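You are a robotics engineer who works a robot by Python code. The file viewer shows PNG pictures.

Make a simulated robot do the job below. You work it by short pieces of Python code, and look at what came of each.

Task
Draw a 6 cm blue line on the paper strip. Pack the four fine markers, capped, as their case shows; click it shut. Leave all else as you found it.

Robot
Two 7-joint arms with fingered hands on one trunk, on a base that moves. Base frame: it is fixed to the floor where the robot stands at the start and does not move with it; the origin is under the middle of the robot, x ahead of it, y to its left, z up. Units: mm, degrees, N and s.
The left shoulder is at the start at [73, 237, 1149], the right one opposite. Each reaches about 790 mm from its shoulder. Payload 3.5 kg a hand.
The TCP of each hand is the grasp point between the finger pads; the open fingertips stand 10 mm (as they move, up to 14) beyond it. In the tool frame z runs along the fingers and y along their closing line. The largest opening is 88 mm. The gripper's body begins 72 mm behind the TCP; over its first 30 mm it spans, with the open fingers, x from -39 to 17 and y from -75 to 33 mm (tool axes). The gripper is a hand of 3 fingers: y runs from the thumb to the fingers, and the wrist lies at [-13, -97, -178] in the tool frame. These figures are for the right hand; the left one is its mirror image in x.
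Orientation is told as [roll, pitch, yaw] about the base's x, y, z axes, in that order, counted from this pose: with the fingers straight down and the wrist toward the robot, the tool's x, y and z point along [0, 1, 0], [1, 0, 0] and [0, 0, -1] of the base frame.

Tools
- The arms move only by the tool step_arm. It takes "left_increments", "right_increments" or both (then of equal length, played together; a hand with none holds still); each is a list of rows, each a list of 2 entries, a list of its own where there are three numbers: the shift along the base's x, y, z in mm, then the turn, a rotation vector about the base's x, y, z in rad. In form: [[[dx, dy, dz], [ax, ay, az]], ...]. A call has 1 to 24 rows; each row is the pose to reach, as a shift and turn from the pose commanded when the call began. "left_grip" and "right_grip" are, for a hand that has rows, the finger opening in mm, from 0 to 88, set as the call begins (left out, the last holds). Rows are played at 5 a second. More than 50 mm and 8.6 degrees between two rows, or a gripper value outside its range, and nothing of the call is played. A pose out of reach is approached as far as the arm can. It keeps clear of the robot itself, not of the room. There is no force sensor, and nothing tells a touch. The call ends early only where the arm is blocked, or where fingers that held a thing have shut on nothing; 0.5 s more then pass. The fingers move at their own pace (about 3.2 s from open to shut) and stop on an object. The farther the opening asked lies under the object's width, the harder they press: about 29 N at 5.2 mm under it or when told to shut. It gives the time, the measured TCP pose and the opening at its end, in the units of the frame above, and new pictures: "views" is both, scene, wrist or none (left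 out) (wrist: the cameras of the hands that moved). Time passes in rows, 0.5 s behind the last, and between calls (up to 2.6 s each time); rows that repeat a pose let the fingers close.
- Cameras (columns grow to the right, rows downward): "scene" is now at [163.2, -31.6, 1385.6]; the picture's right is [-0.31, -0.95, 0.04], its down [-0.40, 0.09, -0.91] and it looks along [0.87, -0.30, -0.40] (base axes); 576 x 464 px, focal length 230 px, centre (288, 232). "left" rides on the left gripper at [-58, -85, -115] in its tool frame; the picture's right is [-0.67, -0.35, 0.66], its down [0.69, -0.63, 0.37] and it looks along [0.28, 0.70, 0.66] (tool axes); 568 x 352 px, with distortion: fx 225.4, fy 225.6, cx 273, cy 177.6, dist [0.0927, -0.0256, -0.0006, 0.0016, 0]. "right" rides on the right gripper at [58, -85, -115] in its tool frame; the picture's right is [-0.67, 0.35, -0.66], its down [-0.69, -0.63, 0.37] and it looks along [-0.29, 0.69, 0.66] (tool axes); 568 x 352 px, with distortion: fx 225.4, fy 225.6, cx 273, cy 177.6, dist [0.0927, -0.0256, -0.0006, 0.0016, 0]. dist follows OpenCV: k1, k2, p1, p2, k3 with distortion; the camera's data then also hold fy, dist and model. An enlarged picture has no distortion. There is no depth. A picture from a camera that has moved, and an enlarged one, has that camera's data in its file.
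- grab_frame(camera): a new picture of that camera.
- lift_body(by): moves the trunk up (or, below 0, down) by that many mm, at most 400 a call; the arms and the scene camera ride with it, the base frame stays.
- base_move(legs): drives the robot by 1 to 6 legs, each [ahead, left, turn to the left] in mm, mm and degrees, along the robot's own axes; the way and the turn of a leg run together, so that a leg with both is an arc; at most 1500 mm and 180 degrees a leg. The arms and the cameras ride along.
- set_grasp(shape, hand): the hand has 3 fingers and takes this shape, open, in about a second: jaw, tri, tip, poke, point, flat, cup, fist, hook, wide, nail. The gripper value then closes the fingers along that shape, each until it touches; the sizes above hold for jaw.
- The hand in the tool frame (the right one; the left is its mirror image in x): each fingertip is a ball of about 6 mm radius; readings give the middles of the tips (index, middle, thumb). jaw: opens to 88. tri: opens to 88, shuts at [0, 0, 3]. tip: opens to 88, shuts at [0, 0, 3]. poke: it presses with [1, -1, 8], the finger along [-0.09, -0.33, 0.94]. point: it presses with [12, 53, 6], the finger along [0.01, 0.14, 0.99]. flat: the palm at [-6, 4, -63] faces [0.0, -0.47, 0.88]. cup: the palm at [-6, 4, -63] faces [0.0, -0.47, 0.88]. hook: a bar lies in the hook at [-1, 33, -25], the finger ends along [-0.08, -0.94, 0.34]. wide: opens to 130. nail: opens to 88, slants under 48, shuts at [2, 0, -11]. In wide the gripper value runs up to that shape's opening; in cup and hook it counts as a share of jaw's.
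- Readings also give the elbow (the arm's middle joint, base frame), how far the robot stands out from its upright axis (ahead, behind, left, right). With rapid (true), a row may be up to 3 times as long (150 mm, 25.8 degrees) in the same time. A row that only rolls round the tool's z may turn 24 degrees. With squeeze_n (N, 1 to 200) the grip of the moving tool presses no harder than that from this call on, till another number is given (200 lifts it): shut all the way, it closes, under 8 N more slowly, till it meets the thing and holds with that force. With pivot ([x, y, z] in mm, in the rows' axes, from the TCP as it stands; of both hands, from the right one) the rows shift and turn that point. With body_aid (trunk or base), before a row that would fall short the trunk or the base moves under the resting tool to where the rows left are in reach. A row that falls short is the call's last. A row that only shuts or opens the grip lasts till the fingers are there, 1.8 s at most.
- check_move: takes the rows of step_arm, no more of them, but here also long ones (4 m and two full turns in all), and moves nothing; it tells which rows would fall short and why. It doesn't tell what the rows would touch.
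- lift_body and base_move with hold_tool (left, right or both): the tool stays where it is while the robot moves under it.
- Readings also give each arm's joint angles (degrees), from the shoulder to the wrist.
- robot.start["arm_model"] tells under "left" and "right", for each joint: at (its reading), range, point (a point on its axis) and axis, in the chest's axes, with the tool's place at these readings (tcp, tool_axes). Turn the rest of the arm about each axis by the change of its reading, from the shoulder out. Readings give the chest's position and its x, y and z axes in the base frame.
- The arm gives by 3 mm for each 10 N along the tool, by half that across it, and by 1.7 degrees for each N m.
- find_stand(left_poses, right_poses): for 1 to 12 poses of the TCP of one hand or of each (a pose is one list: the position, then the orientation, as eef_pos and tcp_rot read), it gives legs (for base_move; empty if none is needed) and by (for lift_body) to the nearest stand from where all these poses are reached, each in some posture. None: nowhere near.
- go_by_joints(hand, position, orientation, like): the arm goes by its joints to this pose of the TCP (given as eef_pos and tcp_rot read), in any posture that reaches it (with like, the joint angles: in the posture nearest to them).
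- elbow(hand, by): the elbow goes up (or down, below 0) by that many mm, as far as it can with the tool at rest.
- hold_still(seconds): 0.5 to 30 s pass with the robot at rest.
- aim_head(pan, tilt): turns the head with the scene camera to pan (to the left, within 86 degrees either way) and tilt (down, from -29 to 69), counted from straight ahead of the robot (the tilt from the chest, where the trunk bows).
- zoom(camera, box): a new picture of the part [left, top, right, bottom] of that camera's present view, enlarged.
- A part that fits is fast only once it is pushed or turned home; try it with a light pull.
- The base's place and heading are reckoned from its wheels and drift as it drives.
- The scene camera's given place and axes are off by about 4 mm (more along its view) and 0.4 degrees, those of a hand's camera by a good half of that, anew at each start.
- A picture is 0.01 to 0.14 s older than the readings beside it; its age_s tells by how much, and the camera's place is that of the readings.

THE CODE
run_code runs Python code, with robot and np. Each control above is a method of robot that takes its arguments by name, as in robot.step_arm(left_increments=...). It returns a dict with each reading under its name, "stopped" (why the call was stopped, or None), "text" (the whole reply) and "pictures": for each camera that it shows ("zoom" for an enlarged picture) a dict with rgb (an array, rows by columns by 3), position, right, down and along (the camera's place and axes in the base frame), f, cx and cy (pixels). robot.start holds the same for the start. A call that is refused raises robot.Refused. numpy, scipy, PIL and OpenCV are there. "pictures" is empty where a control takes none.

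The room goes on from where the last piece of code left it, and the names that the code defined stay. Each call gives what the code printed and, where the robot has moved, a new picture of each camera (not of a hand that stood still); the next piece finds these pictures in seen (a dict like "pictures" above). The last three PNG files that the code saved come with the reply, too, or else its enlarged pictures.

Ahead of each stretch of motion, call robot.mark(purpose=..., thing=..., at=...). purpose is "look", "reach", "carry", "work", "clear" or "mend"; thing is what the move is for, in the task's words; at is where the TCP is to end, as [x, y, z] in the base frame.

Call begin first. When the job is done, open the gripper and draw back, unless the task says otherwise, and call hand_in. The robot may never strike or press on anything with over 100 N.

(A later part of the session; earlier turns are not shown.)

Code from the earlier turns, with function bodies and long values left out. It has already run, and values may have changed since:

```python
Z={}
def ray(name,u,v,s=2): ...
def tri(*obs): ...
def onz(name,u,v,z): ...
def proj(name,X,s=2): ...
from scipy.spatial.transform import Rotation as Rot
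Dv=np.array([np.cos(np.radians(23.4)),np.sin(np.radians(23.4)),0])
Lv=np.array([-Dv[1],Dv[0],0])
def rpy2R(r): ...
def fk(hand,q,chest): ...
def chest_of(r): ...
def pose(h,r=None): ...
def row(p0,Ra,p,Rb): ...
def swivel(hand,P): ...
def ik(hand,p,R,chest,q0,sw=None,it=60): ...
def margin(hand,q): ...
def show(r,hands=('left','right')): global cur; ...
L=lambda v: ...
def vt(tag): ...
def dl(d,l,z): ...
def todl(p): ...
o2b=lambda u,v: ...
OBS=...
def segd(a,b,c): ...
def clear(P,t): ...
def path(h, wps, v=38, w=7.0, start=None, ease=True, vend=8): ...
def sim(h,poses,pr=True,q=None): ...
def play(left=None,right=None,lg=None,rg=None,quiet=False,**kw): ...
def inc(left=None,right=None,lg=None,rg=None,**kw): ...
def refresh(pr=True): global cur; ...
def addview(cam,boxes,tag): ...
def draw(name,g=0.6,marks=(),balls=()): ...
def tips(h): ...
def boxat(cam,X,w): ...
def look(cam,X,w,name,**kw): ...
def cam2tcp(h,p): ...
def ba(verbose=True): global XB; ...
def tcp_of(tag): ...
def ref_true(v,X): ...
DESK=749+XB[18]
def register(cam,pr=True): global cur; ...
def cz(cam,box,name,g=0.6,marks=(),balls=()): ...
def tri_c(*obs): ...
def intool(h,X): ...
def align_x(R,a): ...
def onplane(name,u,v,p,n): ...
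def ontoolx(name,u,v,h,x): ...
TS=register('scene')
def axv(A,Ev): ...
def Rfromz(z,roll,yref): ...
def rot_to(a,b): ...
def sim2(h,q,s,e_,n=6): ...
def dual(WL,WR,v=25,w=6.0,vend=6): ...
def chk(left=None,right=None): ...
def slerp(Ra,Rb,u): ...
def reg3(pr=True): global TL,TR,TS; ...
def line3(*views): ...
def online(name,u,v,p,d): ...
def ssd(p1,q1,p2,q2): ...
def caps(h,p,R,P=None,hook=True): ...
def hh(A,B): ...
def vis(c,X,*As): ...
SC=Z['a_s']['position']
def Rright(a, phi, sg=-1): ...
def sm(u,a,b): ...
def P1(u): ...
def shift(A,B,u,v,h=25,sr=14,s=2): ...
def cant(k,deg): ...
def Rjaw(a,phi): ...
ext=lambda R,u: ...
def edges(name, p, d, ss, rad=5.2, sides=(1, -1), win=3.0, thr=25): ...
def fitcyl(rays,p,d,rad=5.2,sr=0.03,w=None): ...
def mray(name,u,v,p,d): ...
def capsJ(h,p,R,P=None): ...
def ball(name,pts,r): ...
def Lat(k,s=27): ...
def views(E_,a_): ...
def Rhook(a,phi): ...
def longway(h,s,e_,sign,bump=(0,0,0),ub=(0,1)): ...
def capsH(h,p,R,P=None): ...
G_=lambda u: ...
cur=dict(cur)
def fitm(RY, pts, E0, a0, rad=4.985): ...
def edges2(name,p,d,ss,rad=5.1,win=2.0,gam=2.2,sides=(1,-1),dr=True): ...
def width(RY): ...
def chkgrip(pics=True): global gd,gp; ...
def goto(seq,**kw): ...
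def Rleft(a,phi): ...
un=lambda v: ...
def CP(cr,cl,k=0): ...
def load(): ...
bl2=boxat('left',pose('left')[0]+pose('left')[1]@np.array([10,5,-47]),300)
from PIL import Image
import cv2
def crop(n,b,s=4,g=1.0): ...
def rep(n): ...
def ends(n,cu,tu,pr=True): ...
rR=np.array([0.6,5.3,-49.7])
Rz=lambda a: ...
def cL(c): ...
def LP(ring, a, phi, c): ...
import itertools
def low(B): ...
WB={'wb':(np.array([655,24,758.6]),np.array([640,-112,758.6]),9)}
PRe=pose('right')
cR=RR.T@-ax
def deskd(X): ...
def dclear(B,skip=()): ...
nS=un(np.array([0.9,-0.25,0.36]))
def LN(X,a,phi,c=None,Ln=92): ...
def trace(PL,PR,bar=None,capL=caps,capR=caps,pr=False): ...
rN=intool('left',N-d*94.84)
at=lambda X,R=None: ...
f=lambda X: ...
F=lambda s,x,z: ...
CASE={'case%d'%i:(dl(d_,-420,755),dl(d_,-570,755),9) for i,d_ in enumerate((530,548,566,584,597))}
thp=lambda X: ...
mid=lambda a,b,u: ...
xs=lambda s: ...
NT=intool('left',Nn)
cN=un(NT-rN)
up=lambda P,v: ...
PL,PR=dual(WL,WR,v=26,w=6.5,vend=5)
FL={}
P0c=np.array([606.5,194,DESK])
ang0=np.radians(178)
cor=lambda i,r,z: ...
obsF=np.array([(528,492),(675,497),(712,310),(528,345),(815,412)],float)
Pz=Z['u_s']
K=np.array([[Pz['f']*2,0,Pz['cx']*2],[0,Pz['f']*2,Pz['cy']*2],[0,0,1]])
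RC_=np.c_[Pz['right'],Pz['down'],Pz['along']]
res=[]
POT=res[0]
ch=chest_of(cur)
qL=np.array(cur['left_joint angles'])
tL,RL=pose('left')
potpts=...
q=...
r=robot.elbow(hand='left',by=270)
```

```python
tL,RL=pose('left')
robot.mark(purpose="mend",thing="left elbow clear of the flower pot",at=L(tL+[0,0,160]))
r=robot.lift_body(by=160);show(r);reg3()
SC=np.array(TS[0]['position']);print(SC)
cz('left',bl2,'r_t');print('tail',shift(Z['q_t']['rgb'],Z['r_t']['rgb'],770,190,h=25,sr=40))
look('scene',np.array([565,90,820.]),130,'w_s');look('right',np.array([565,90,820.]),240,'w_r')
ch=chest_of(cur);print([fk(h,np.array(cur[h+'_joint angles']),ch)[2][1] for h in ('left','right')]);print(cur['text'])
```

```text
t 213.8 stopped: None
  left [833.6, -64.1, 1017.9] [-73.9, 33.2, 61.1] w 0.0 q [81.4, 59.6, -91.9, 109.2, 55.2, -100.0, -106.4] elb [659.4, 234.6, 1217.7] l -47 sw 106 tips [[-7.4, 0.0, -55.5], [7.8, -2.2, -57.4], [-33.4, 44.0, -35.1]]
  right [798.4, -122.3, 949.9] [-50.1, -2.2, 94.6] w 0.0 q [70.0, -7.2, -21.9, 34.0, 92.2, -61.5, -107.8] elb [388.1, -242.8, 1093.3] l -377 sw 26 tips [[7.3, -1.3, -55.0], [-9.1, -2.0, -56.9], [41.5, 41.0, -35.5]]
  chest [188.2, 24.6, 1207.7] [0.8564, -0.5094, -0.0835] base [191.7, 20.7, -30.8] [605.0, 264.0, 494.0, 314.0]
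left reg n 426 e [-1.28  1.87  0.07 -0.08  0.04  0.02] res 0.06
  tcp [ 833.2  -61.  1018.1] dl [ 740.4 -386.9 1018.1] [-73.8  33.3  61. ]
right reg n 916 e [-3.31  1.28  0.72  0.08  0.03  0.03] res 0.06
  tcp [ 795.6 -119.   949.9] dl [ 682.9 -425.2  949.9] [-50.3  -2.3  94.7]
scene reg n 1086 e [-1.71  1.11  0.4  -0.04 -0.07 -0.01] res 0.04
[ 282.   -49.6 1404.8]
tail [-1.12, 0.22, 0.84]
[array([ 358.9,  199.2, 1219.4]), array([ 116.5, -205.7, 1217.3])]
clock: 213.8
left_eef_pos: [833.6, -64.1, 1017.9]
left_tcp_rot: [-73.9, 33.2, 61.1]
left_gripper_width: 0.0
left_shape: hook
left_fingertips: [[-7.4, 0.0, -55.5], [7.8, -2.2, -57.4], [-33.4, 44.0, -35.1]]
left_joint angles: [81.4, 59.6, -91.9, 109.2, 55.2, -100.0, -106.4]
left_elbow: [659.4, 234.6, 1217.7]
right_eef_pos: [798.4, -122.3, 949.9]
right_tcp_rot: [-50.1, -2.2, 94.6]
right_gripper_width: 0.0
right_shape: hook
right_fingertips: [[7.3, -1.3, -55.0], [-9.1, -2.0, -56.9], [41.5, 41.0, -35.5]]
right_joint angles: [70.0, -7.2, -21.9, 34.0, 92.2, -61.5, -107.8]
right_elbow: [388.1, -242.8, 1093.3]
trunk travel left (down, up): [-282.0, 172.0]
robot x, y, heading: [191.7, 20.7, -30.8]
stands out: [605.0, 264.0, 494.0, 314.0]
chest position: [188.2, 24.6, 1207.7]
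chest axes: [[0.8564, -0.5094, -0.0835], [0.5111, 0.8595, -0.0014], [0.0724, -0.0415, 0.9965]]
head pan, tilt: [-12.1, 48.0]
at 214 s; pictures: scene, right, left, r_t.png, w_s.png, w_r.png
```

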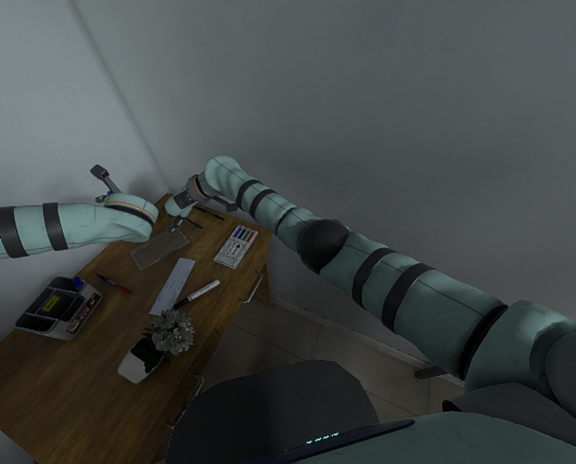

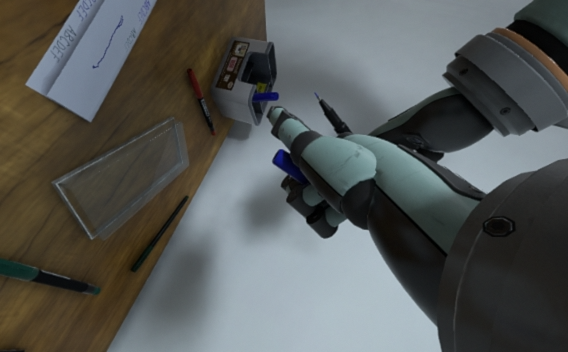

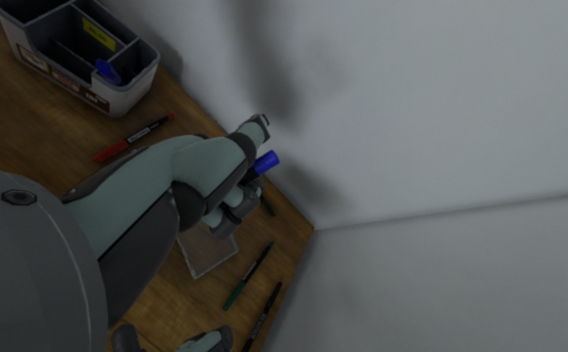

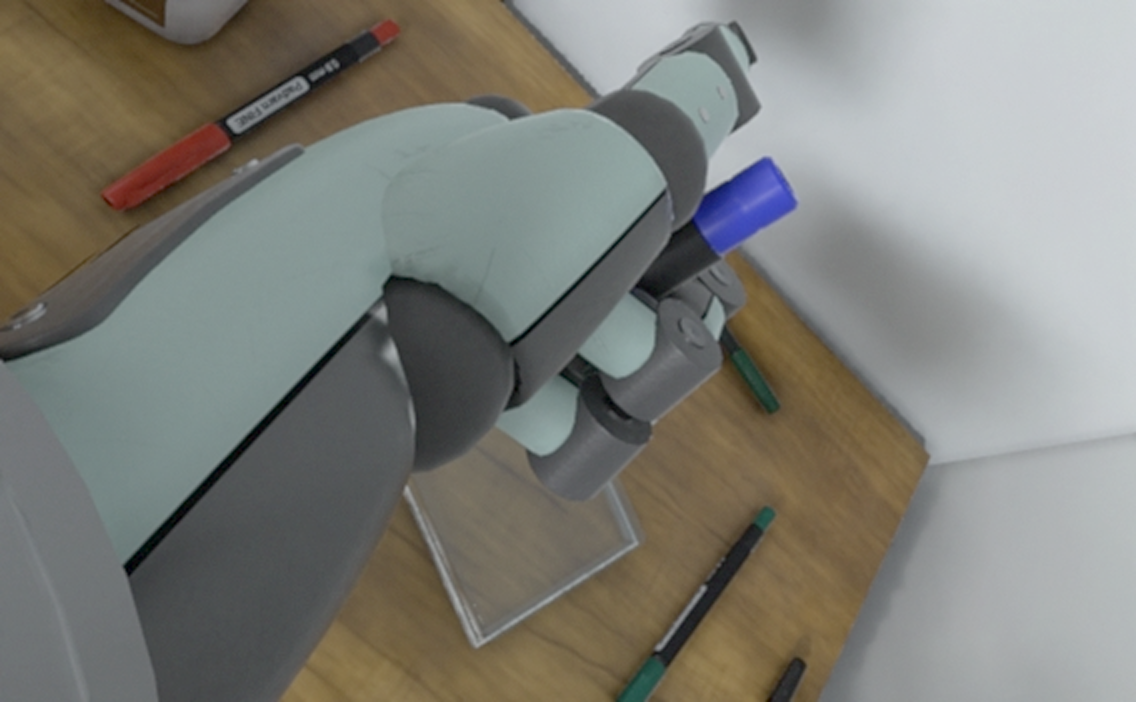

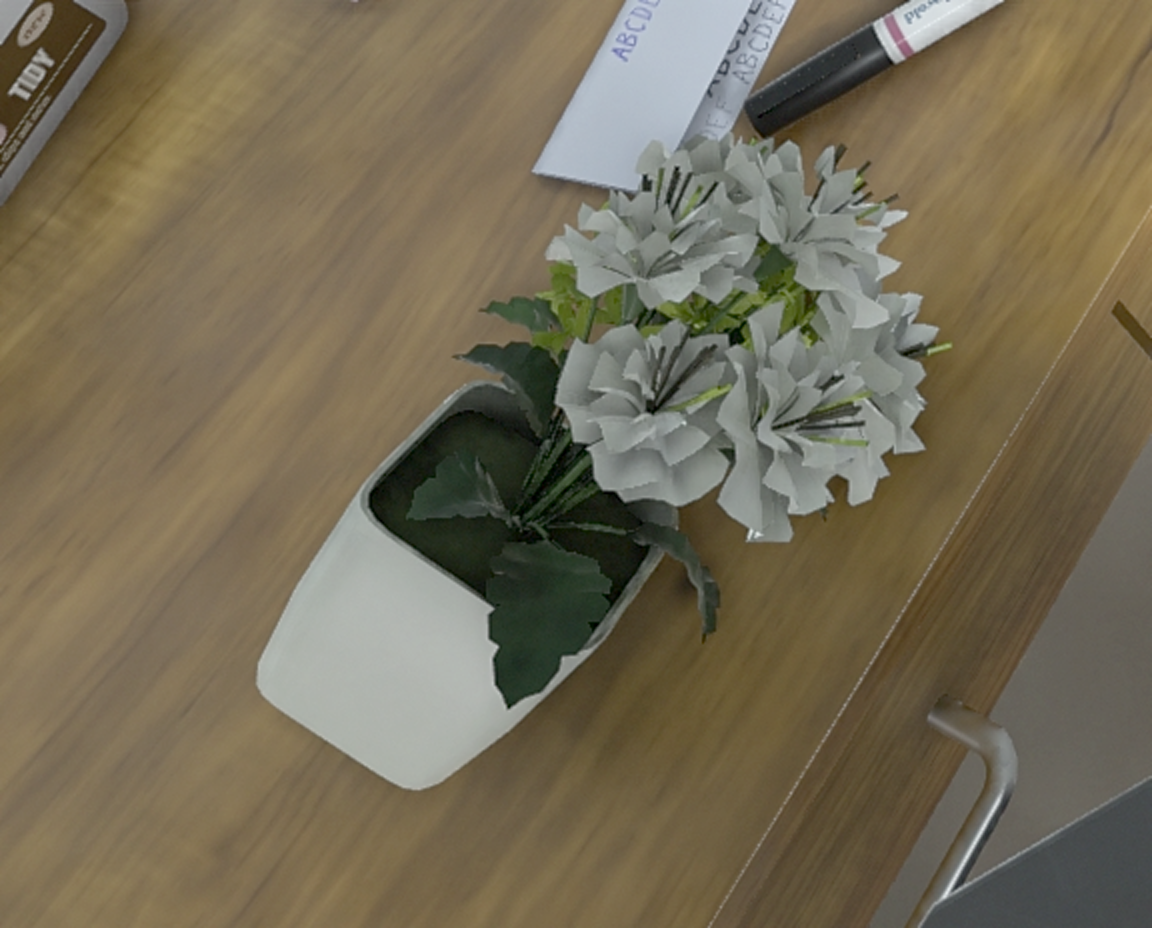

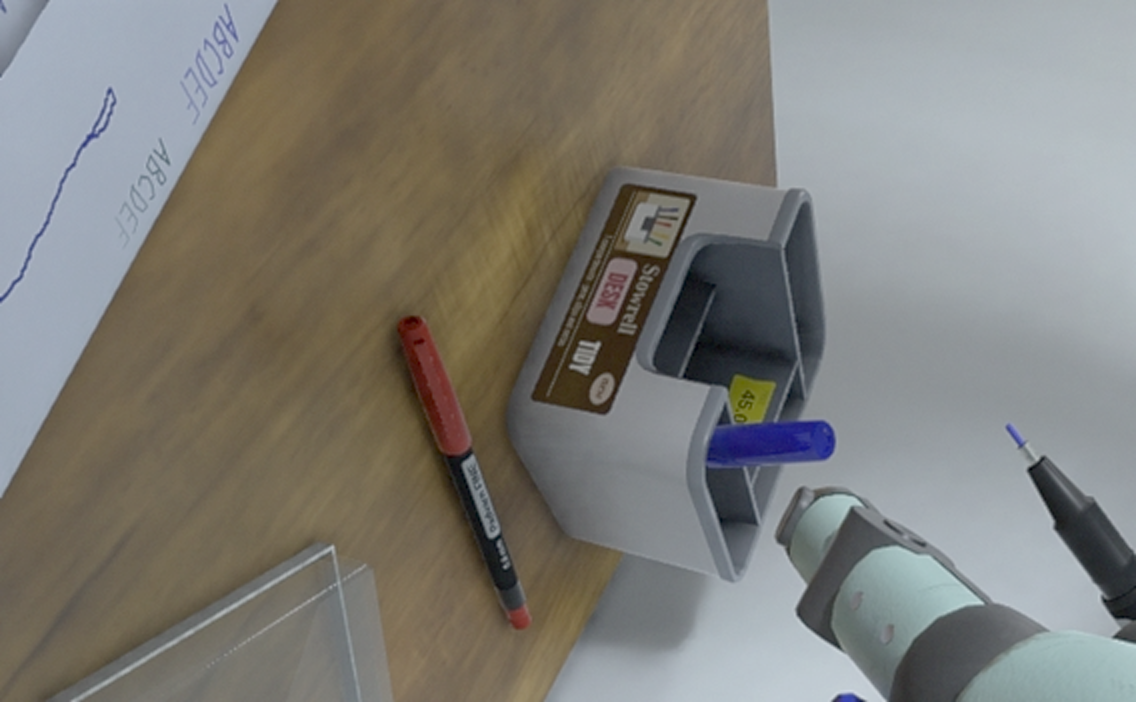

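```python
FN={}
for k,a,b in (('D',(524,491),(649,410)),('B',(672,496),(774,428)),('E',(524,345),(641,277)),('A',(708,312),(808,238)),('C',(815,412),(885,358)),('tipC',(894,390),(950,346)),('tipD',(602,475),(729,389)),('leaf1',(372,795),(508,708)),('leaf2',(251,603),(406,518)),('leaf3',(632,685),(703,643)),('leaf4',(336,420),(454,356)),('rim',(214,580),(366,496)),('b1',(139,742),(258,682)),('b2',(335,827),(416,790))):
    FN[k],e=tri(('u_s4',*a),('w_s',*b));print(k,FN[k],e[0].round(1))
OBS0=list(OBS)
OBS[:5]=[(tuple(FN[k]),26) for k in 'ABCDE']+[(tuple((FN['A']+FN['C']+FN['E'])/3+[15,5,-25]),45),(tuple((FN['b1']+FN['b2'])/2+[0,-35,-15]),52)]
def worst(h,p,R,q):
    # least clearance to desk and things over all elbow positions within the joint ranges
    ch=chest_of(cur);q0,e,P=ik(h,p,R,ch,q);s0=swivel(h,P);o=[]
    for sg in (1,-1):
        q=q0
        for k in range(0,15):
            q,e,P=ik(h,p,R,ch,q,sw=s0+sg*12*k,it=20)
            if e>1 or margin(h,q)<0:break
            B={'fore':(P[4],P[5],50),'elb':(P[3],P[4],66),'up':(P[1],P[3],62)}
            o.append((round(min(clear(P,p),dclear(B)[0],P[3]@Lv-68+625)),round(swivel(h,P))))
    return (min(o),min(x[1] for x in o),max(x[1] for x in o)) if o else None
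tL,RL=pose('left');tR,RR=pose('right');ch=chest_of(cur);qL=np.array(cur['left_joint angles']);qR=np.array(cur['right_joint angles'])
for l in (-380,-350,-320):
 for yaw in (-25,-11):
  RS=Rz(yaw)@rot_to(PRe[1]@nS,np.array([0,0,-1.]))@PRe[1];aS=-RS@cR;ES=dl(499,l,DESK+1);gS=ES+aS*46;PS=(gS-RS@rR,RS)
  q,tr,m=sim2('right',qR,(tR,RR),PS);A=caps('right',*PS,fk('right',q,ch)[2]);print(l,yaw,q.round(),m[:4].round(),round(dclear(A,('thumb',))[0]),round(hh(A,WB)[0]),'fl',round(min(segd(a,b,np.array(c))-r-ro for a,b,r in A.values() for c,ro in OBS)))
  if m[0]<0:continue
  for phi in (-10,5,20,35):
    o=[]
    for e_ in (LN(gS+aS*24,aS,phi,cN,94.5),LP(gS+aS*63,aS,phi,1)):
        q2,tr,m2=sim2('left',qL,(tL,RL),e_);B=caps('left',*e_,fk('left',q2,ch)[2]);h_=hh(A,B)
        o.append((int(m2[0]),int(m2[1]),int(h_[0]),h_[1][:3],h_[2][:3],int(vis(SC,gS+aS*18,B)[0]),int(q2[1]),int(q2[5]),worst('left',*e_,q2)))
    print('   ',phi,o)
```

```text
D [552.9  66.  847.3] 0.2
B [535.3  47.7 832. ] 0.4
E [588.4  54.4 842. ] 0.3
A [567.4  17.7 841.5] 0.5
C [544.   22.1 801.9] 0.0
tipC [544.6   9.6 778.6] 0.1
tipD [540.   47.6 855.9] 0.1
leaf1 [518.3 121.1 836.9] 0.1
leaf2 [569.8 119.9 847. ] 0.0
leaf3 [517.1  91.9 792. ] 0.1
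leaf4 [609.  101.4 829. ] 0.1
rim [582.3 126.1 844. ] 0.5
b1 [575.9 171.5 811.8] 0.0
b2 [536.7 159.6 789. ] 0.3
-380 -25 [  46.   -7.   -7.   22.  119.  -82. -160.] [ 12. 146.   4.  84.] 15 18 fl 94
    -10 [(-23, 35, -12, 'for', 'wri', -9, 5, -187, None), (26, 84, 1, 'pal', 'pal', -43, 10, -137, ((24, 40), -8, 160))]
    5 [(4, 51, 20, 'for', 'wri', -13, 13, -159, ((3, 35), -25, 155)), (36, 78, 3, 'pal', 'pal', -20, 17, -126, ((6, 41), -19, 161))]
    20 [(22, 55, 34, 'pal', 'fla', -32, 20, -141, ((-10, 43), -29, 151)), (34, 70, 6, 'pal', 'pal', -20, 23, -113, ((-4, 45), -3, 153))]
    35 [(33, 38, 35, 'pal', 'fla', -24, 25, -125, ((-4, 50), -22, 146)), (33, 50, 8, 'pal', 'pal', -15, 29, -97, ((6, 38), 14, 146))]
-380 -11 [  47.   -7.   -5.   23.  116.  -96. -152.] [ -99.  138. -176.   68.] 15 18 fl 95
-350 -25 [  37.   -8.  -12.   37.  116.  -78. -155.] [ 15. 117.   3.  94.] 15 16 fl 67
    -10 [(-28, 13, -3, 'for', 'wri', 0, 8, -192, None), (18, 75, 1, 'pal', 'pal', -42, 14, -145, ((12, 38), -22, 158))]
    5 [(-5, 34, 29, 'for', 'wri', -17, 17, -169, None), (30, 71, 3, 'pal', 'pal', -19, 20, -133, ((-1, 39), -21, 159))]
    20 [(16, 43, 34, 'pal', 'fla', -33, 23, -147, ((-5, 51), -33, 147)), (33, 60, 6, 'pal', 'pal', -19, 26, -118, ((3, 43), -5, 151))]
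    35 [(31, 30, 35, 'pal', 'fla', -20, 29, -130, ((5, 48), -36, 144)), (31, 41, 8, 'pal', 'pal', -11, 32, -102, ((14, 49), 13, 145))]
-350 -11 [  56.  -10.   -4.    4.  120.  -94. -164.] [-99. 111.   3.  88.] 15 18 fl 69
-320 -25 [  31.   -9.  -16.   45.  113.  -74. -152.] [14. 88.  1. 99.] 15 25 fl 41
    -10 [(-30, 0, 2, 'for', 'wri', -4, 10, -194, None), (9, 68, 1, 'pal', 'pal', -40, 18, -154, ((3, 38), -22, 158))]
    5 [(-15, 12, 30, 'fla', 'fla', -21, 21, -179, None), (24, 61, 3, 'pal', 'pal', -21, 24, -139, ((2, 49), -23, 157))]
    20 [(10, 37, 34, 'pal', 'fla', -31, 27, -153, ((7, 48), -36, 84)), (31, 50, 6, 'pal', 'pal', -17, 29, -123, ((17, 54), -6, 150))]
    35 [(28, 28, 35, 'pal', 'fla', -16, 32, -135, ((10, 58), -38, 142)), (28, 25, 8, 'pal', 'pal', -7, 35, -106, ((22, 49), 25, 145))]
-320 -11 [  52.  -11.  -10.   10.  122.  -91. -163.] [  8.  85. -24.  94.] 15 28 fl 44
    -10 [(-31, -2, 2, 'for', 'wri', -9, 11, -195, None), (8, 63, 3, 'pal', 'pal', -34, 19, -155, ((2, 47), -25, 155))]
    5 [(-15, 7, 34, 'pal', 'fla', -25, 22, -179, None), (23, 55, 5, 'pal', 'pal', -19, 25, -140, ((3, 48), -24, 156))]
    20 [(8, 31, 35, 'pal', 'fla', -26, 28, -155, ((9, 58), -38, 82)), (30, 44, 8, 'pal', 'pal', -13, 30, -124, ((21, 53), -7, 149))]
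    35 [(26, 21, 37, 'pal', 'fla', -10, 33, -137, ((8, 69), -39, 117)), (27, 20, 11, 'pal', 'pal', -2, 36, -107, ((20, 12), 12, 144))]
at 214 s; pictures: none, as the robot has not moved
```

```python
RS=Rz(-29)@rot_to(PRe[1]@nS,np.array([0,0,-1.]))@PRe[1];aS=-RS@cR;ES=dl(497,-372,DESK+1);gS=ES+aS*46;PS=(gS-RS@rR,RS)
PI=LN(gS+aS*27,aS,35,cN,94.5)
for off in (Dv*60+[0,0,45],Dv*90+[0,0,50],Dv*50+Lv*30+[0,0,50],Dv*30+Lv*50+[0,0,50]):
    PP=up(PI,off)
    WR=[up(PS,Dv*25+[0,0,70]),up(PS,Dv*3+[0,0,30]),PS]
    WL=[mid((tL,RL),up(PP,[0,0,30]),.8),mid(up(PP,Dv*10+[0,0,30]),PP,.4),PP]
    PL,PR=dual(WL,WR,v=26,w=6.5,vend=5)
    A,B=trace(PL,PR,(rN,NT));print(vis(SC,gS+aS*15,B),vis(SC,gS+aS*15,A),vis(SC,PP[0]+PP[1]@NT,B))
print([round(min(hh(caps('right',*p),WB)[0],hh(caps('right',*p),CASE)[0])) for p in PR],[round(dclear(caps('right',*p),('thumb',))[0]) for p in PR])
def worstpath(h,Ps):
    ch=chest_of(cur);q=np.array(cur[h+'_joint angles']);o=[]
    for p in Ps:
        q,e,P=ik(h,*p,ch,q);w=worst(h,*p,q);o.append((round(swivel(h,P)),int(q[1]),int(q[5]),w and w[0]))
    print(h,o)
worstpath('left',PL);worstpath('right',PR);chk(PL,PR)
```

```text
12 rows; min [mL mR flowers hh bar deskL deskR elbR sw] [32.0, 16.0, 52.0, 36.0, 32.0, 148.0, 3.0, -378.0, 104.0] end [  69.   38. -104.  102.   14. -118.  -86.] [  37.   -6.  -10.   37.  116.  -76. -155.]
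(np.float64(13.462473022948593), 'wrist') (np.float64(-3.094163217114044), 'palm') (np.float64(-20.812914747488282), 'flange')
12 rows; min [mL mR flowers hh bar deskL deskR elbR sw] [33.0, 16.0, 48.0, 36.0, 35.0, 153.0, 3.0, -378.0, 106.0] end [  70.   41. -104.  101.   11. -112.  -87.] [  37.   -6.  -10.   37.  116.  -76. -155.]
(np.float64(35.90493737174542), 'wrist') (np.float64(-3.094163217114044), 'palm') (np.float64(-17.663823765537753), 'flange')
12 rows; min [mL mR flowers hh bar deskL deskR elbR sw] [28.0, 16.0, 51.0, 37.0, 36.0, 153.0, 3.0, -378.0, 103.0] end [  68.   41. -104.  109.   15. -125.  -84.] [  37.   -6.  -10.   37.  116.  -76. -155.]
(np.float64(27.2709737272517), 'wrist') (np.float64(-3.094163217114044), 'palm') (np.float64(-18.183407328059573), 'flange')
12 rows; min [mL mR flowers hh bar deskL deskR elbR sw] [24.0, 16.0, 56.0, 38.0, 37.0, 154.0, 3.0, -378.0, 99.0] end [  65.   40. -104.  113.   17. -132.  -81.] [  37.   -6.  -10.   37.  116.  -76. -155.]
(np.float64(32.61639318919963), 'wrist') (np.float64(-3.094163217114044), 'palm') (np.float64(-17.074525366474038), 'flange')
[176, 164, 143, 120, 99, 79, 62, 46, 33, 24, 21, 18] [198, 182, 156, 130, 105, 83, 64, 54, 50, 32, 20, 15]
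left [(106, 59, -100, (76, 34)), (106, 58, -103, (68, 34)), (105, 56, -108, (58, 33)), (105, 54, -112, (50, 33)), (104, 52, -117, (46, 32)), (102, 50, -122, (46, 30)), (101, 47, -126, (47, 29)), (100, 45, -129, (45, 28)), (100, 43, -131, (42, 40)), (100, 41, -132, (36, 40)), (99, 40, -132, (33, 39)), (99, 40, -132, (32, 39))]
right [(25, -6, -61, (137, 85)), (23, -5, -61, (126, 83)), (20, -4, -62, (117, 80)), (17, -4, -63, (113, 77)), (14, -4, -64, (114, 74)), (11, -4, -67, (119, 71)), (8, -4, -70, (125, -28)), (6, -4, -72, (112, -30)), (5, -4, -73, (102, -31)), (4, -5, -74, (92, -44)), (3, -6, -75, (85, -45)), (3, -6, -75, (83, -45))]
['every row is in reach']
at 214 s; pictures: scene
```

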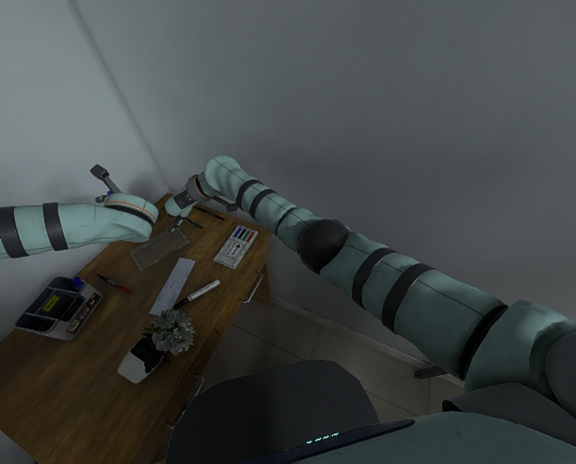

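```python
PP=up(PI,Dv*60+[0,0,45])
WR=[up(PS,Dv*25+[0,0,70]),up(PS,Dv*3+[0,0,30]),up(PS,[0,0,2])]
WL=[mid((tL,RL),up(PP,[0,0,30]),.8),mid(up(PP,Dv*10+[0,0,30]),PP,.4),PP]
PL,PR=dual(WL,WR,v=26,w=6.5,vend=5)
A,B=trace(PL,PR,(rN,NT));worstpath('left',PL[-4:])
if chk(PL,PR):
    robot.mark(purpose="carry",thing="blue marker to its cap",at=L(PP[0]))
    play(PL,PR);rd={h:pose(h) for h in ('left','right')};reg3()
    tL,RL=pose('left');tR,RR=pose('right');print('off',tL-PP[0],tR-PS[0],'reading',rd['right'][0]-PS[0]);Np=tL+RL@NT;gr=tR+RR@rR;mo=gr-RR@cR*14.6
    cz('left',bl2,'r_t');print('tail',shift(Z['q_t']['rgb'],Z['r_t']['rgb'],770,190,h=25,sr=40))
    look('scene',mo,96,'r_s',marks=[Np,mo]);look('right',gr+RR@cR*38,200,'r_r');look('left',mo,200,'r_l',marks=[Np,mo])
```

```text
12 rows; min [mL mR flowers hh bar deskL deskR elbR sw] [32.0, 16.0, 52.0, 36.0, 32.0, 148.0, 5.0, -378.0, 104.0] end [  69.   38. -104.  102.   14. -118.  -86.] [  37.   -6.  -11.   38.  116.  -75. -155.]
left [(105, 40, -117, (19, 21)), (105, 39, -117, (16, 33)), (104, 38, -117, (13, 32)), (104, 37, -117, (11, 32))]
['every row is in reach']
t 216.9 stopped: None
  left [716.6, -157.9, 973.7] [-103.9, 16.6, 27.0] w 0.0 q [68.9, 38.5, -102.9, 102.9, 13.5, -117.9, -86.7] elb [637.3, 161.0, 1115.8] l -105 sw 103 tips [[-7.4, 0.0, -55.5], [7.8, -2.2, -57.4], [-33.4, 44.0, -35.1]]
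  right [661.0, -133.5, 779.1] [-68.1, -14.5, 104.6] w 0.0 q [37.6, -1.5, -24.1, 39.5, 127.1, -69.3, -156.5] elb [277.1, -261.3, 964.9] l -350 sw 18 tips [[6.9, -2.0, -55.7], [-9.1, -2.0, -56.9], [36.1, 43.1, -36.3]]
  chest [187.5, 24.6, 1206.4] [0.8565, -0.5094, -0.0826] base [191.7, 20.7, -30.8] [546.0, 264.0, 421.0, 304.0]
["left joints allow a turn about the tool's z of: [150.0, -340.0]", "right joints allow a turn about the tool's z of: [60.0, -120.0]"]
left reg n 29 e [ 0.13  0.19  0.13  0.01 -0.02  0.01] res 0.07
  tcp [ 716.9 -156.9  972.5] dl [ 595.6 -428.7  972.5] [-103.7   16.6   26.9]
right no match
scene reg n 700 e [-0.46  0.48  0.05 -0.02 -0.03 -0.02] res 0.04
off [-0.5 -0.8  1.6] [ 1.1 -2.3  2.5] reading [ 1.1 -2.3  2.5]
tail [-0.64, 1.67, 0.7]
at 217 s; pictures: scene, right, left, r_s.png, r_r.png, r_l.png
```

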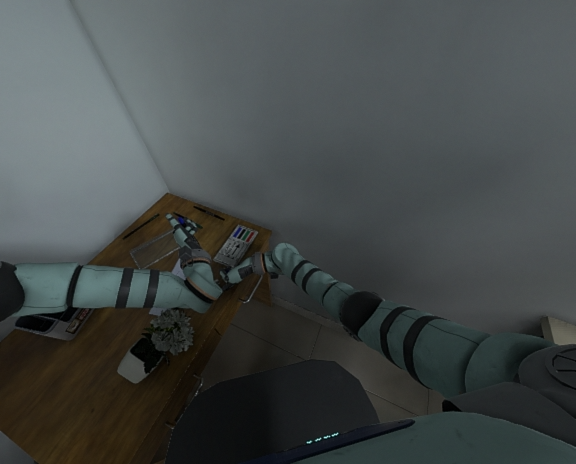

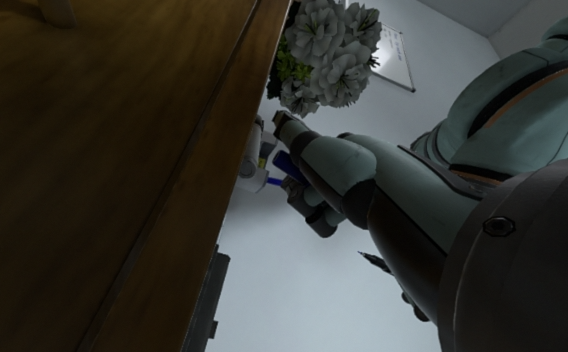

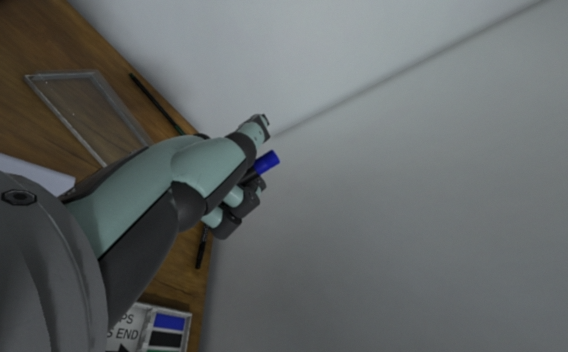

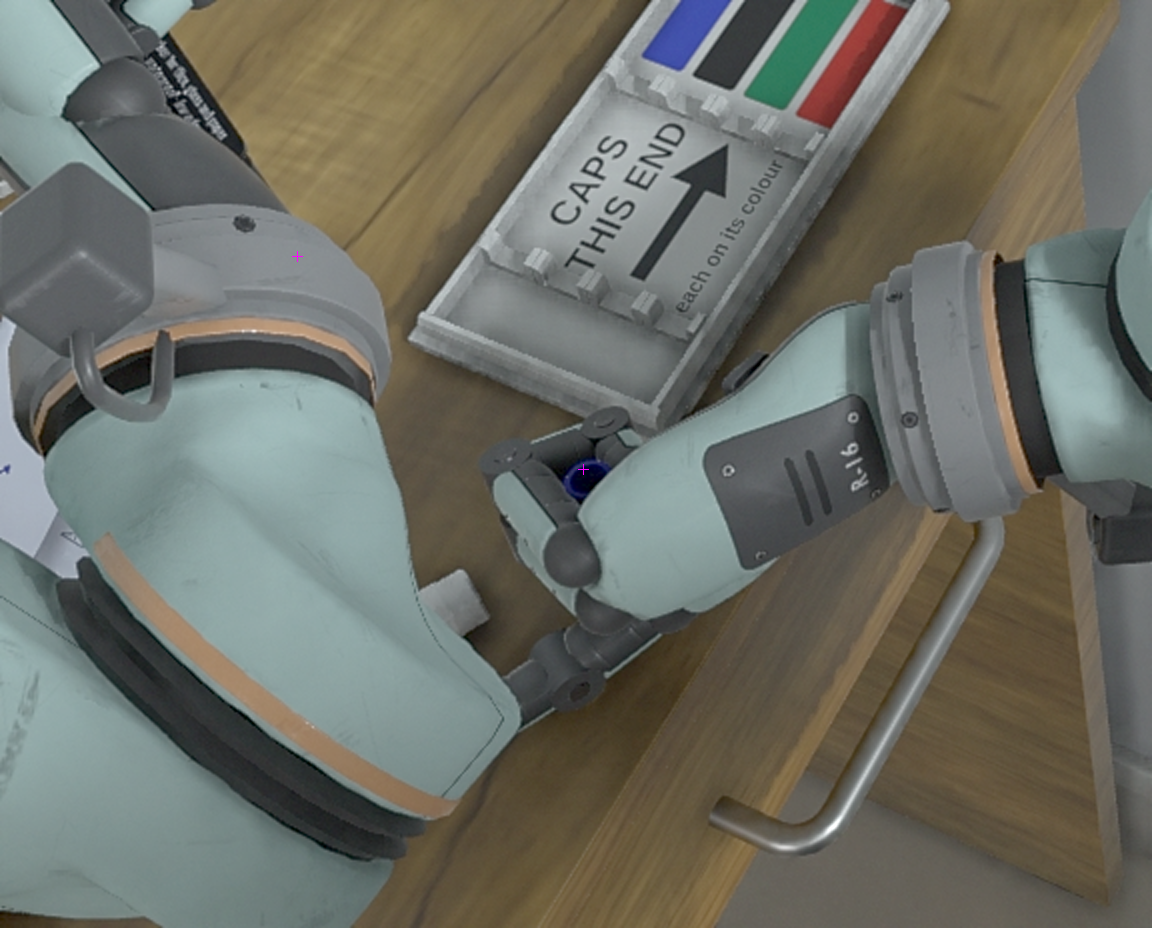

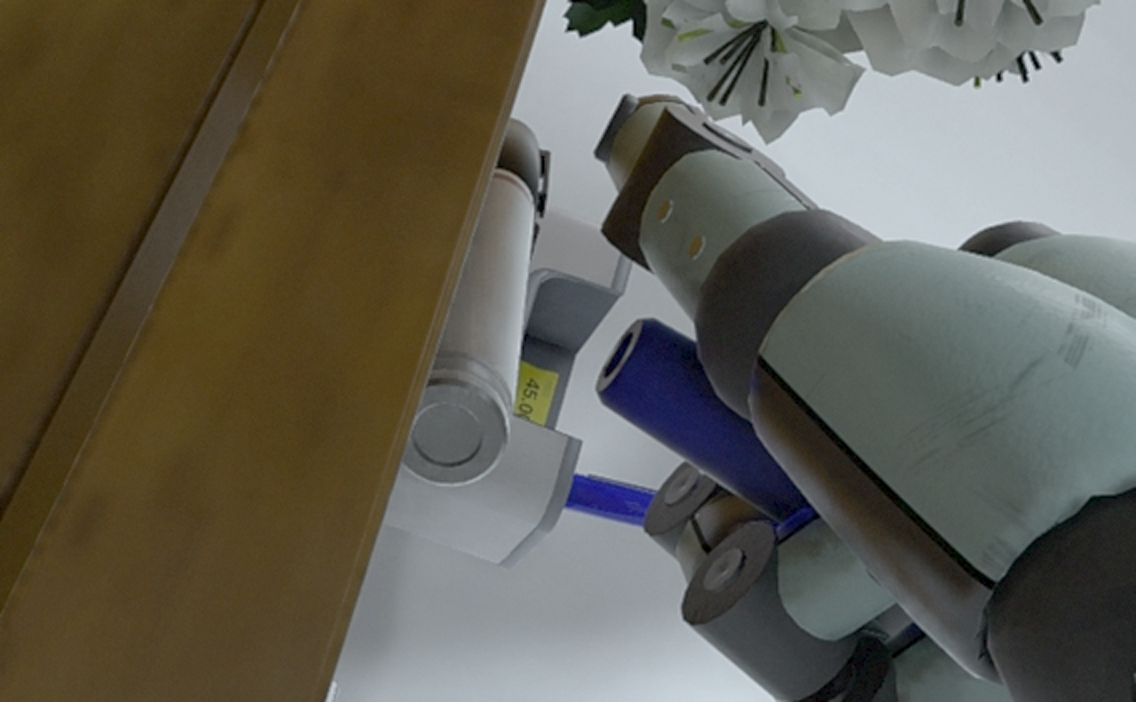

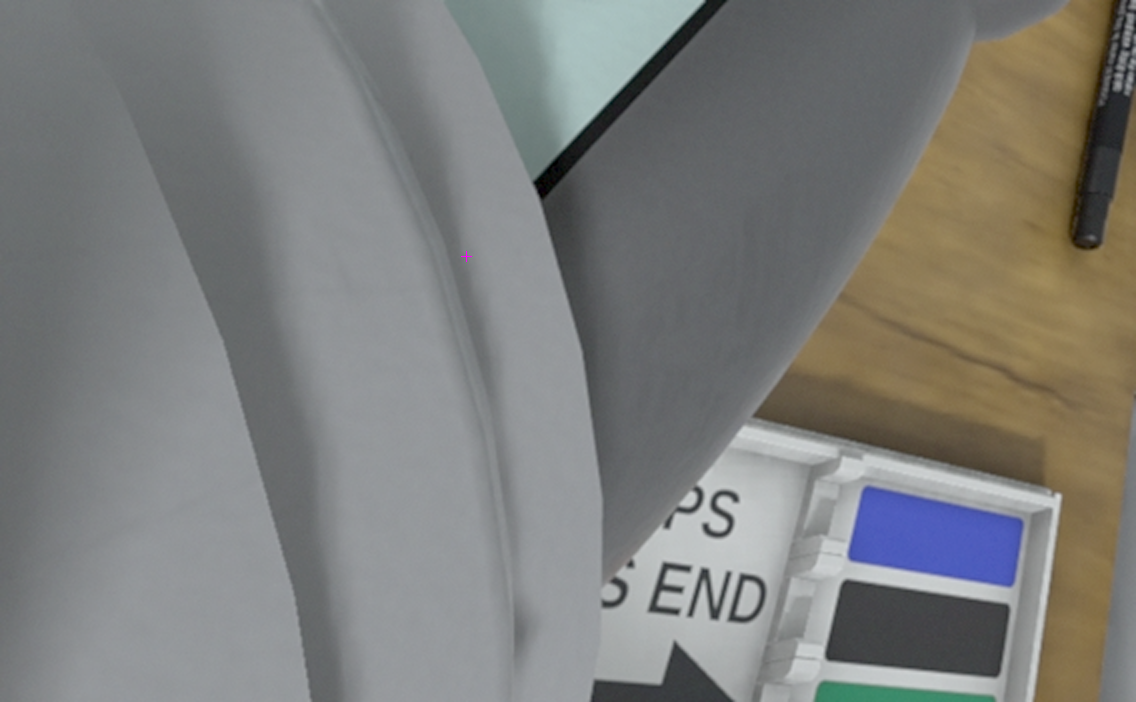

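```python
MO=intool('right',mo)
# mouth in the right tool frame, from the earlier close view
print('earlier mouth offset px', np.array([528,403])-(proj(Z['f_c'],np.array([668.9,-126.4,860.5])+rpy2R([-68.2,-14.6,118.5])@MO)))
Image.fromarray(crop('r_s',(265,210,325,270),16,0.45)).save('c1.png')
look('right',Np,130,'r_n',marks=[Np,Np-RL@cN*35],g=0.45)
look('scene',Np-RL@cN*70,96,'r_s2',marks=[Np-RL@cN*s for s in (35,55,75,128)],g=0.45)
c,d=ray('r_r',545,0);c,d2=ray('r_r',326,700)
for dd in (d,d2):
    k=(485-c@Dv)/(dd@Dv);print('edge z seen',(c+dd*k)[2],k)
```

```text
earlier mouth offset px [6.5 5.2]
edge z seen 749.2248246190269 116.35129153935691
edge z seen 749.3922338371618 76.19641046427927
at 217 s; pictures: c1.png, r_n.png, r_s2.png
```

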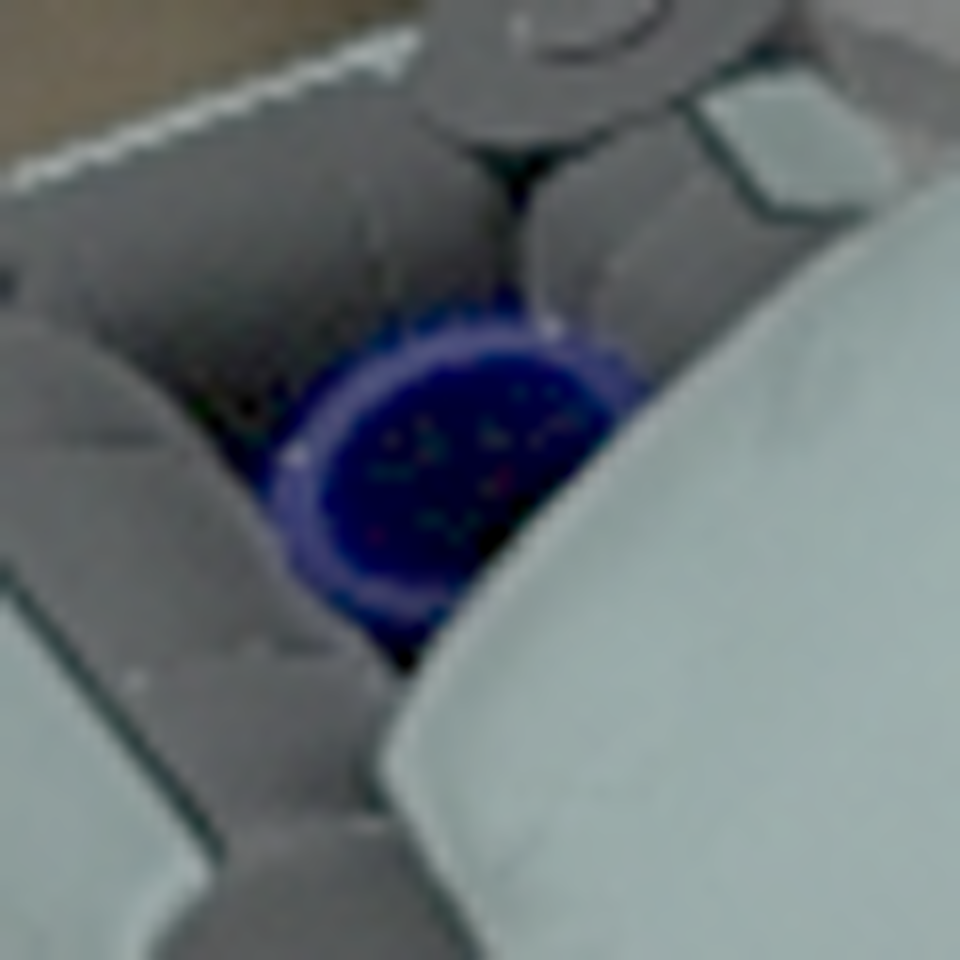

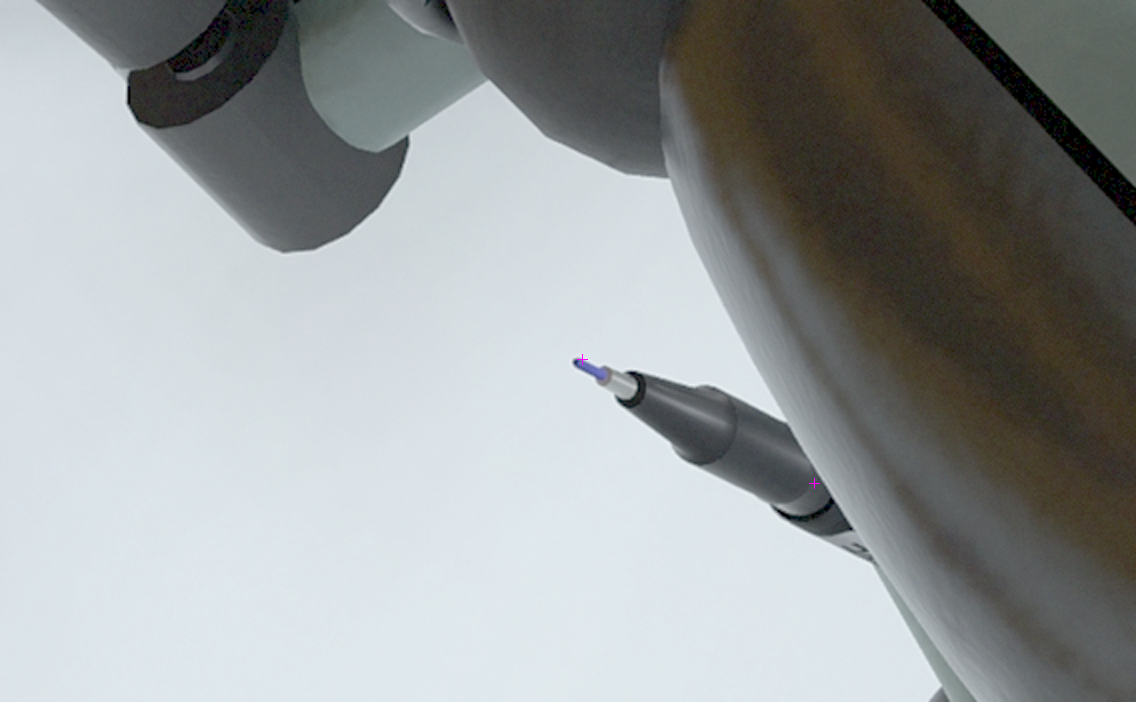

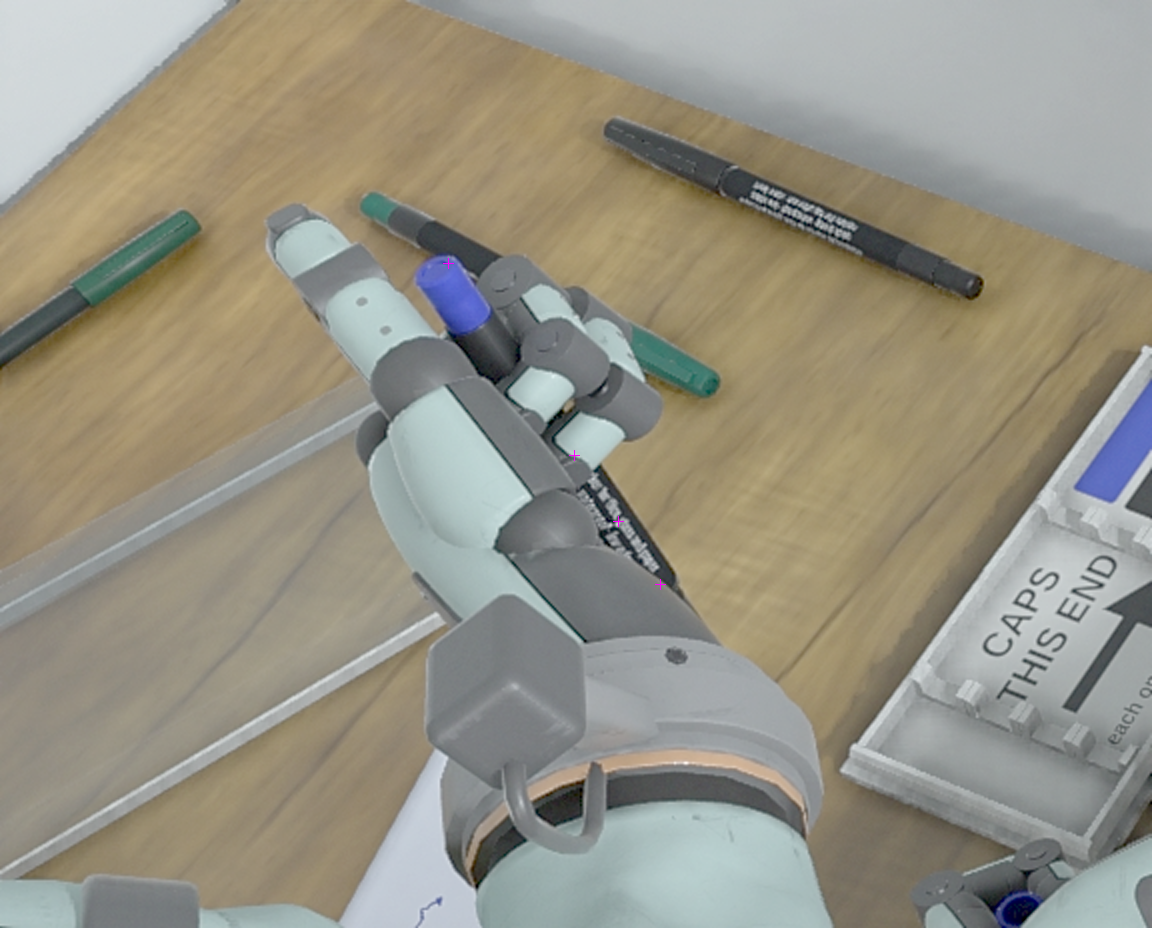

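```python
mo2=onz('r_s',588.1,478.5,mo[2]+0.4);dR=mo2-mo
Tp=Np-RL@cN*128.2;dL=onz('r_s2',438,272,Tp[2])-Tp;print('dR',dR,'dL',dL)
c,d=ray('r_n',577,363);w=Np+dL-(c+dR*0.7);print('nib miss in right cam',w-d*(w@d))
def setpose(h,t):
    global cur
    cur=dict(cur);cur[h+'_eef_pos']=L(t)
setpose('left',tL+dL);setpose('right',tR+dR);tL,RL=pose('left');tR,RR=pose('right')
aS=-RR@cR;PS=(tR+[0,0,-6.0],RR);gS=PS[0]+RR@rR
print('cap end',todl(gS-aS*33.6),'ring s at desk',(gS[2]-DESK-1)/aS[2],'thumb',(PS[0]+RR@np.array(cur['right_fingertips'][2]))[2],dclear(caps('right',*PS),('thumb',)),hh(caps('right',*PS),WB))
PI=LN(gS+aS*24,aS,35,cN,94.5)
PL,PR=dual([LN(gS+aS*40+Dv*6,aS,35,cN,94.5),PI],[PS,PS],v=22,w=6,vend=4)
A,B=trace(PL,PR,(rN,NT));worstpath('left',PL)
print('tail vis',vis(SC,gS+aS*152,B))
if chk(PL,PR):
    robot.mark(purpose="carry",thing="blue marker to its cap",at=L(PI[0]))
    play(PL,PR);rd={h:pose(h) for h in ('left','right')};reg3()
    tL,RL=pose('left');tR,RR=pose('right');print('off',tL-PI[0],tR-PS[0])
    look('scene',gS+aS*70,96,'x_s',marks=[gS+aS*s for s in (14.6,59,79,152.2)],g=0.45);look('right',gS-aS*38,200,'x_r');cz('left',bl2,'x_t');print('tail',shift(Z['r_t']['rgb'],Z['x_t']['rgb'],770,190,h=25,sr=40))
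```

```text
dR [-3.   0.6  0.4] dL [-0.9  2.5  0. ]
nib miss in right cam [-0.2  1.1 -0.9]
cap end [ 497.4 -373.6  759.6] ring s at desk 42.864308285257756 thumb 764.9715735211973 (np.float64(12.462386720302334), 'thenar') (np.float64(17.082478332088264), 'f1', 'wb')
7 rows; min [mL mR flowers hh bar deskL deskR elbR sw] [40.0, 13.0, 34.0, 35.0, 3.0, 103.0, -0.0, -347.0, 93.0] end [  61.   26. -102.   94.   12. -124.  -85.] [  38.   -2.  -23.   36.  128.  -71. -159.]
left [(103, 37, -118, (12, 31)), (101, 35, -119, (11, 29)), (98, 33, -121, (8, 38)), (96, 30, -123, (5, 48)), (94, 28, -123, (0, 46)), (93, 26, -124, (-2, 45)), (93, 26, -124, (-3, 45))]
tail vis (np.float64(8.075708122480489), 'thumb')
['every row is in reach']
t 219.1 stopped: None
  left [661.2, -186.9, 919.1] [-103.9, 16.5, 26.9] w 0.0 q [61.6, 26.3, -102.4, 94.0, 12.8, -124.7, -84.3] elb [602.8, 124.0, 1056.5] l -126 sw 93 tips [[-7.4, 0.0, -55.5], [7.8, -2.2, -57.4], [-33.4, 44.0, -35.1]]
  right [662.2, -132.7, 774.3] [-68.1, -14.5, 104.6] w 0.0 q [38.5, -2.3, -23.2, 36.4, 127.8, -70.2, -158.4] elb [286.0, -256.8, 966.2] l -349 sw 17 tips [[6.9, -2.0, -55.7], [-9.1, -2.0, -56.9], [35.0, 43.9, -36.8]]
  chest [187.4, 24.3, 1206.3] [0.8565, -0.5094, -0.0828] base [191.7, 20.7, -30.8] [511.0, 264.0, 371.0, 306.0]
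["left joints allow a turn about the tool's z of: [80.0, -120.0]", "right joints allow a turn about the tool's z of: [40.0, -90.0]"]
left reg n 88 e [-0.16  0.31  0.08  0.07  0.12  0.01] res 0.08
  tcp [ 659.5 -185.1  920.7] dl [ 531.8 -431.8  920.7] [-103.7   16.6   27. ]
right no match
scene reg n 932 e [-0.45  0.82  0.37 -0.02 -0.01 -0.02] res 0.05
off [-0.4 -3.3  0.8] [4.2 0.2 0.8]
tail [-0.08, -0.02, 1.0]
at 219 s; pictures: scene, right, left, x_s.png, x_r.png, x_t.png
```

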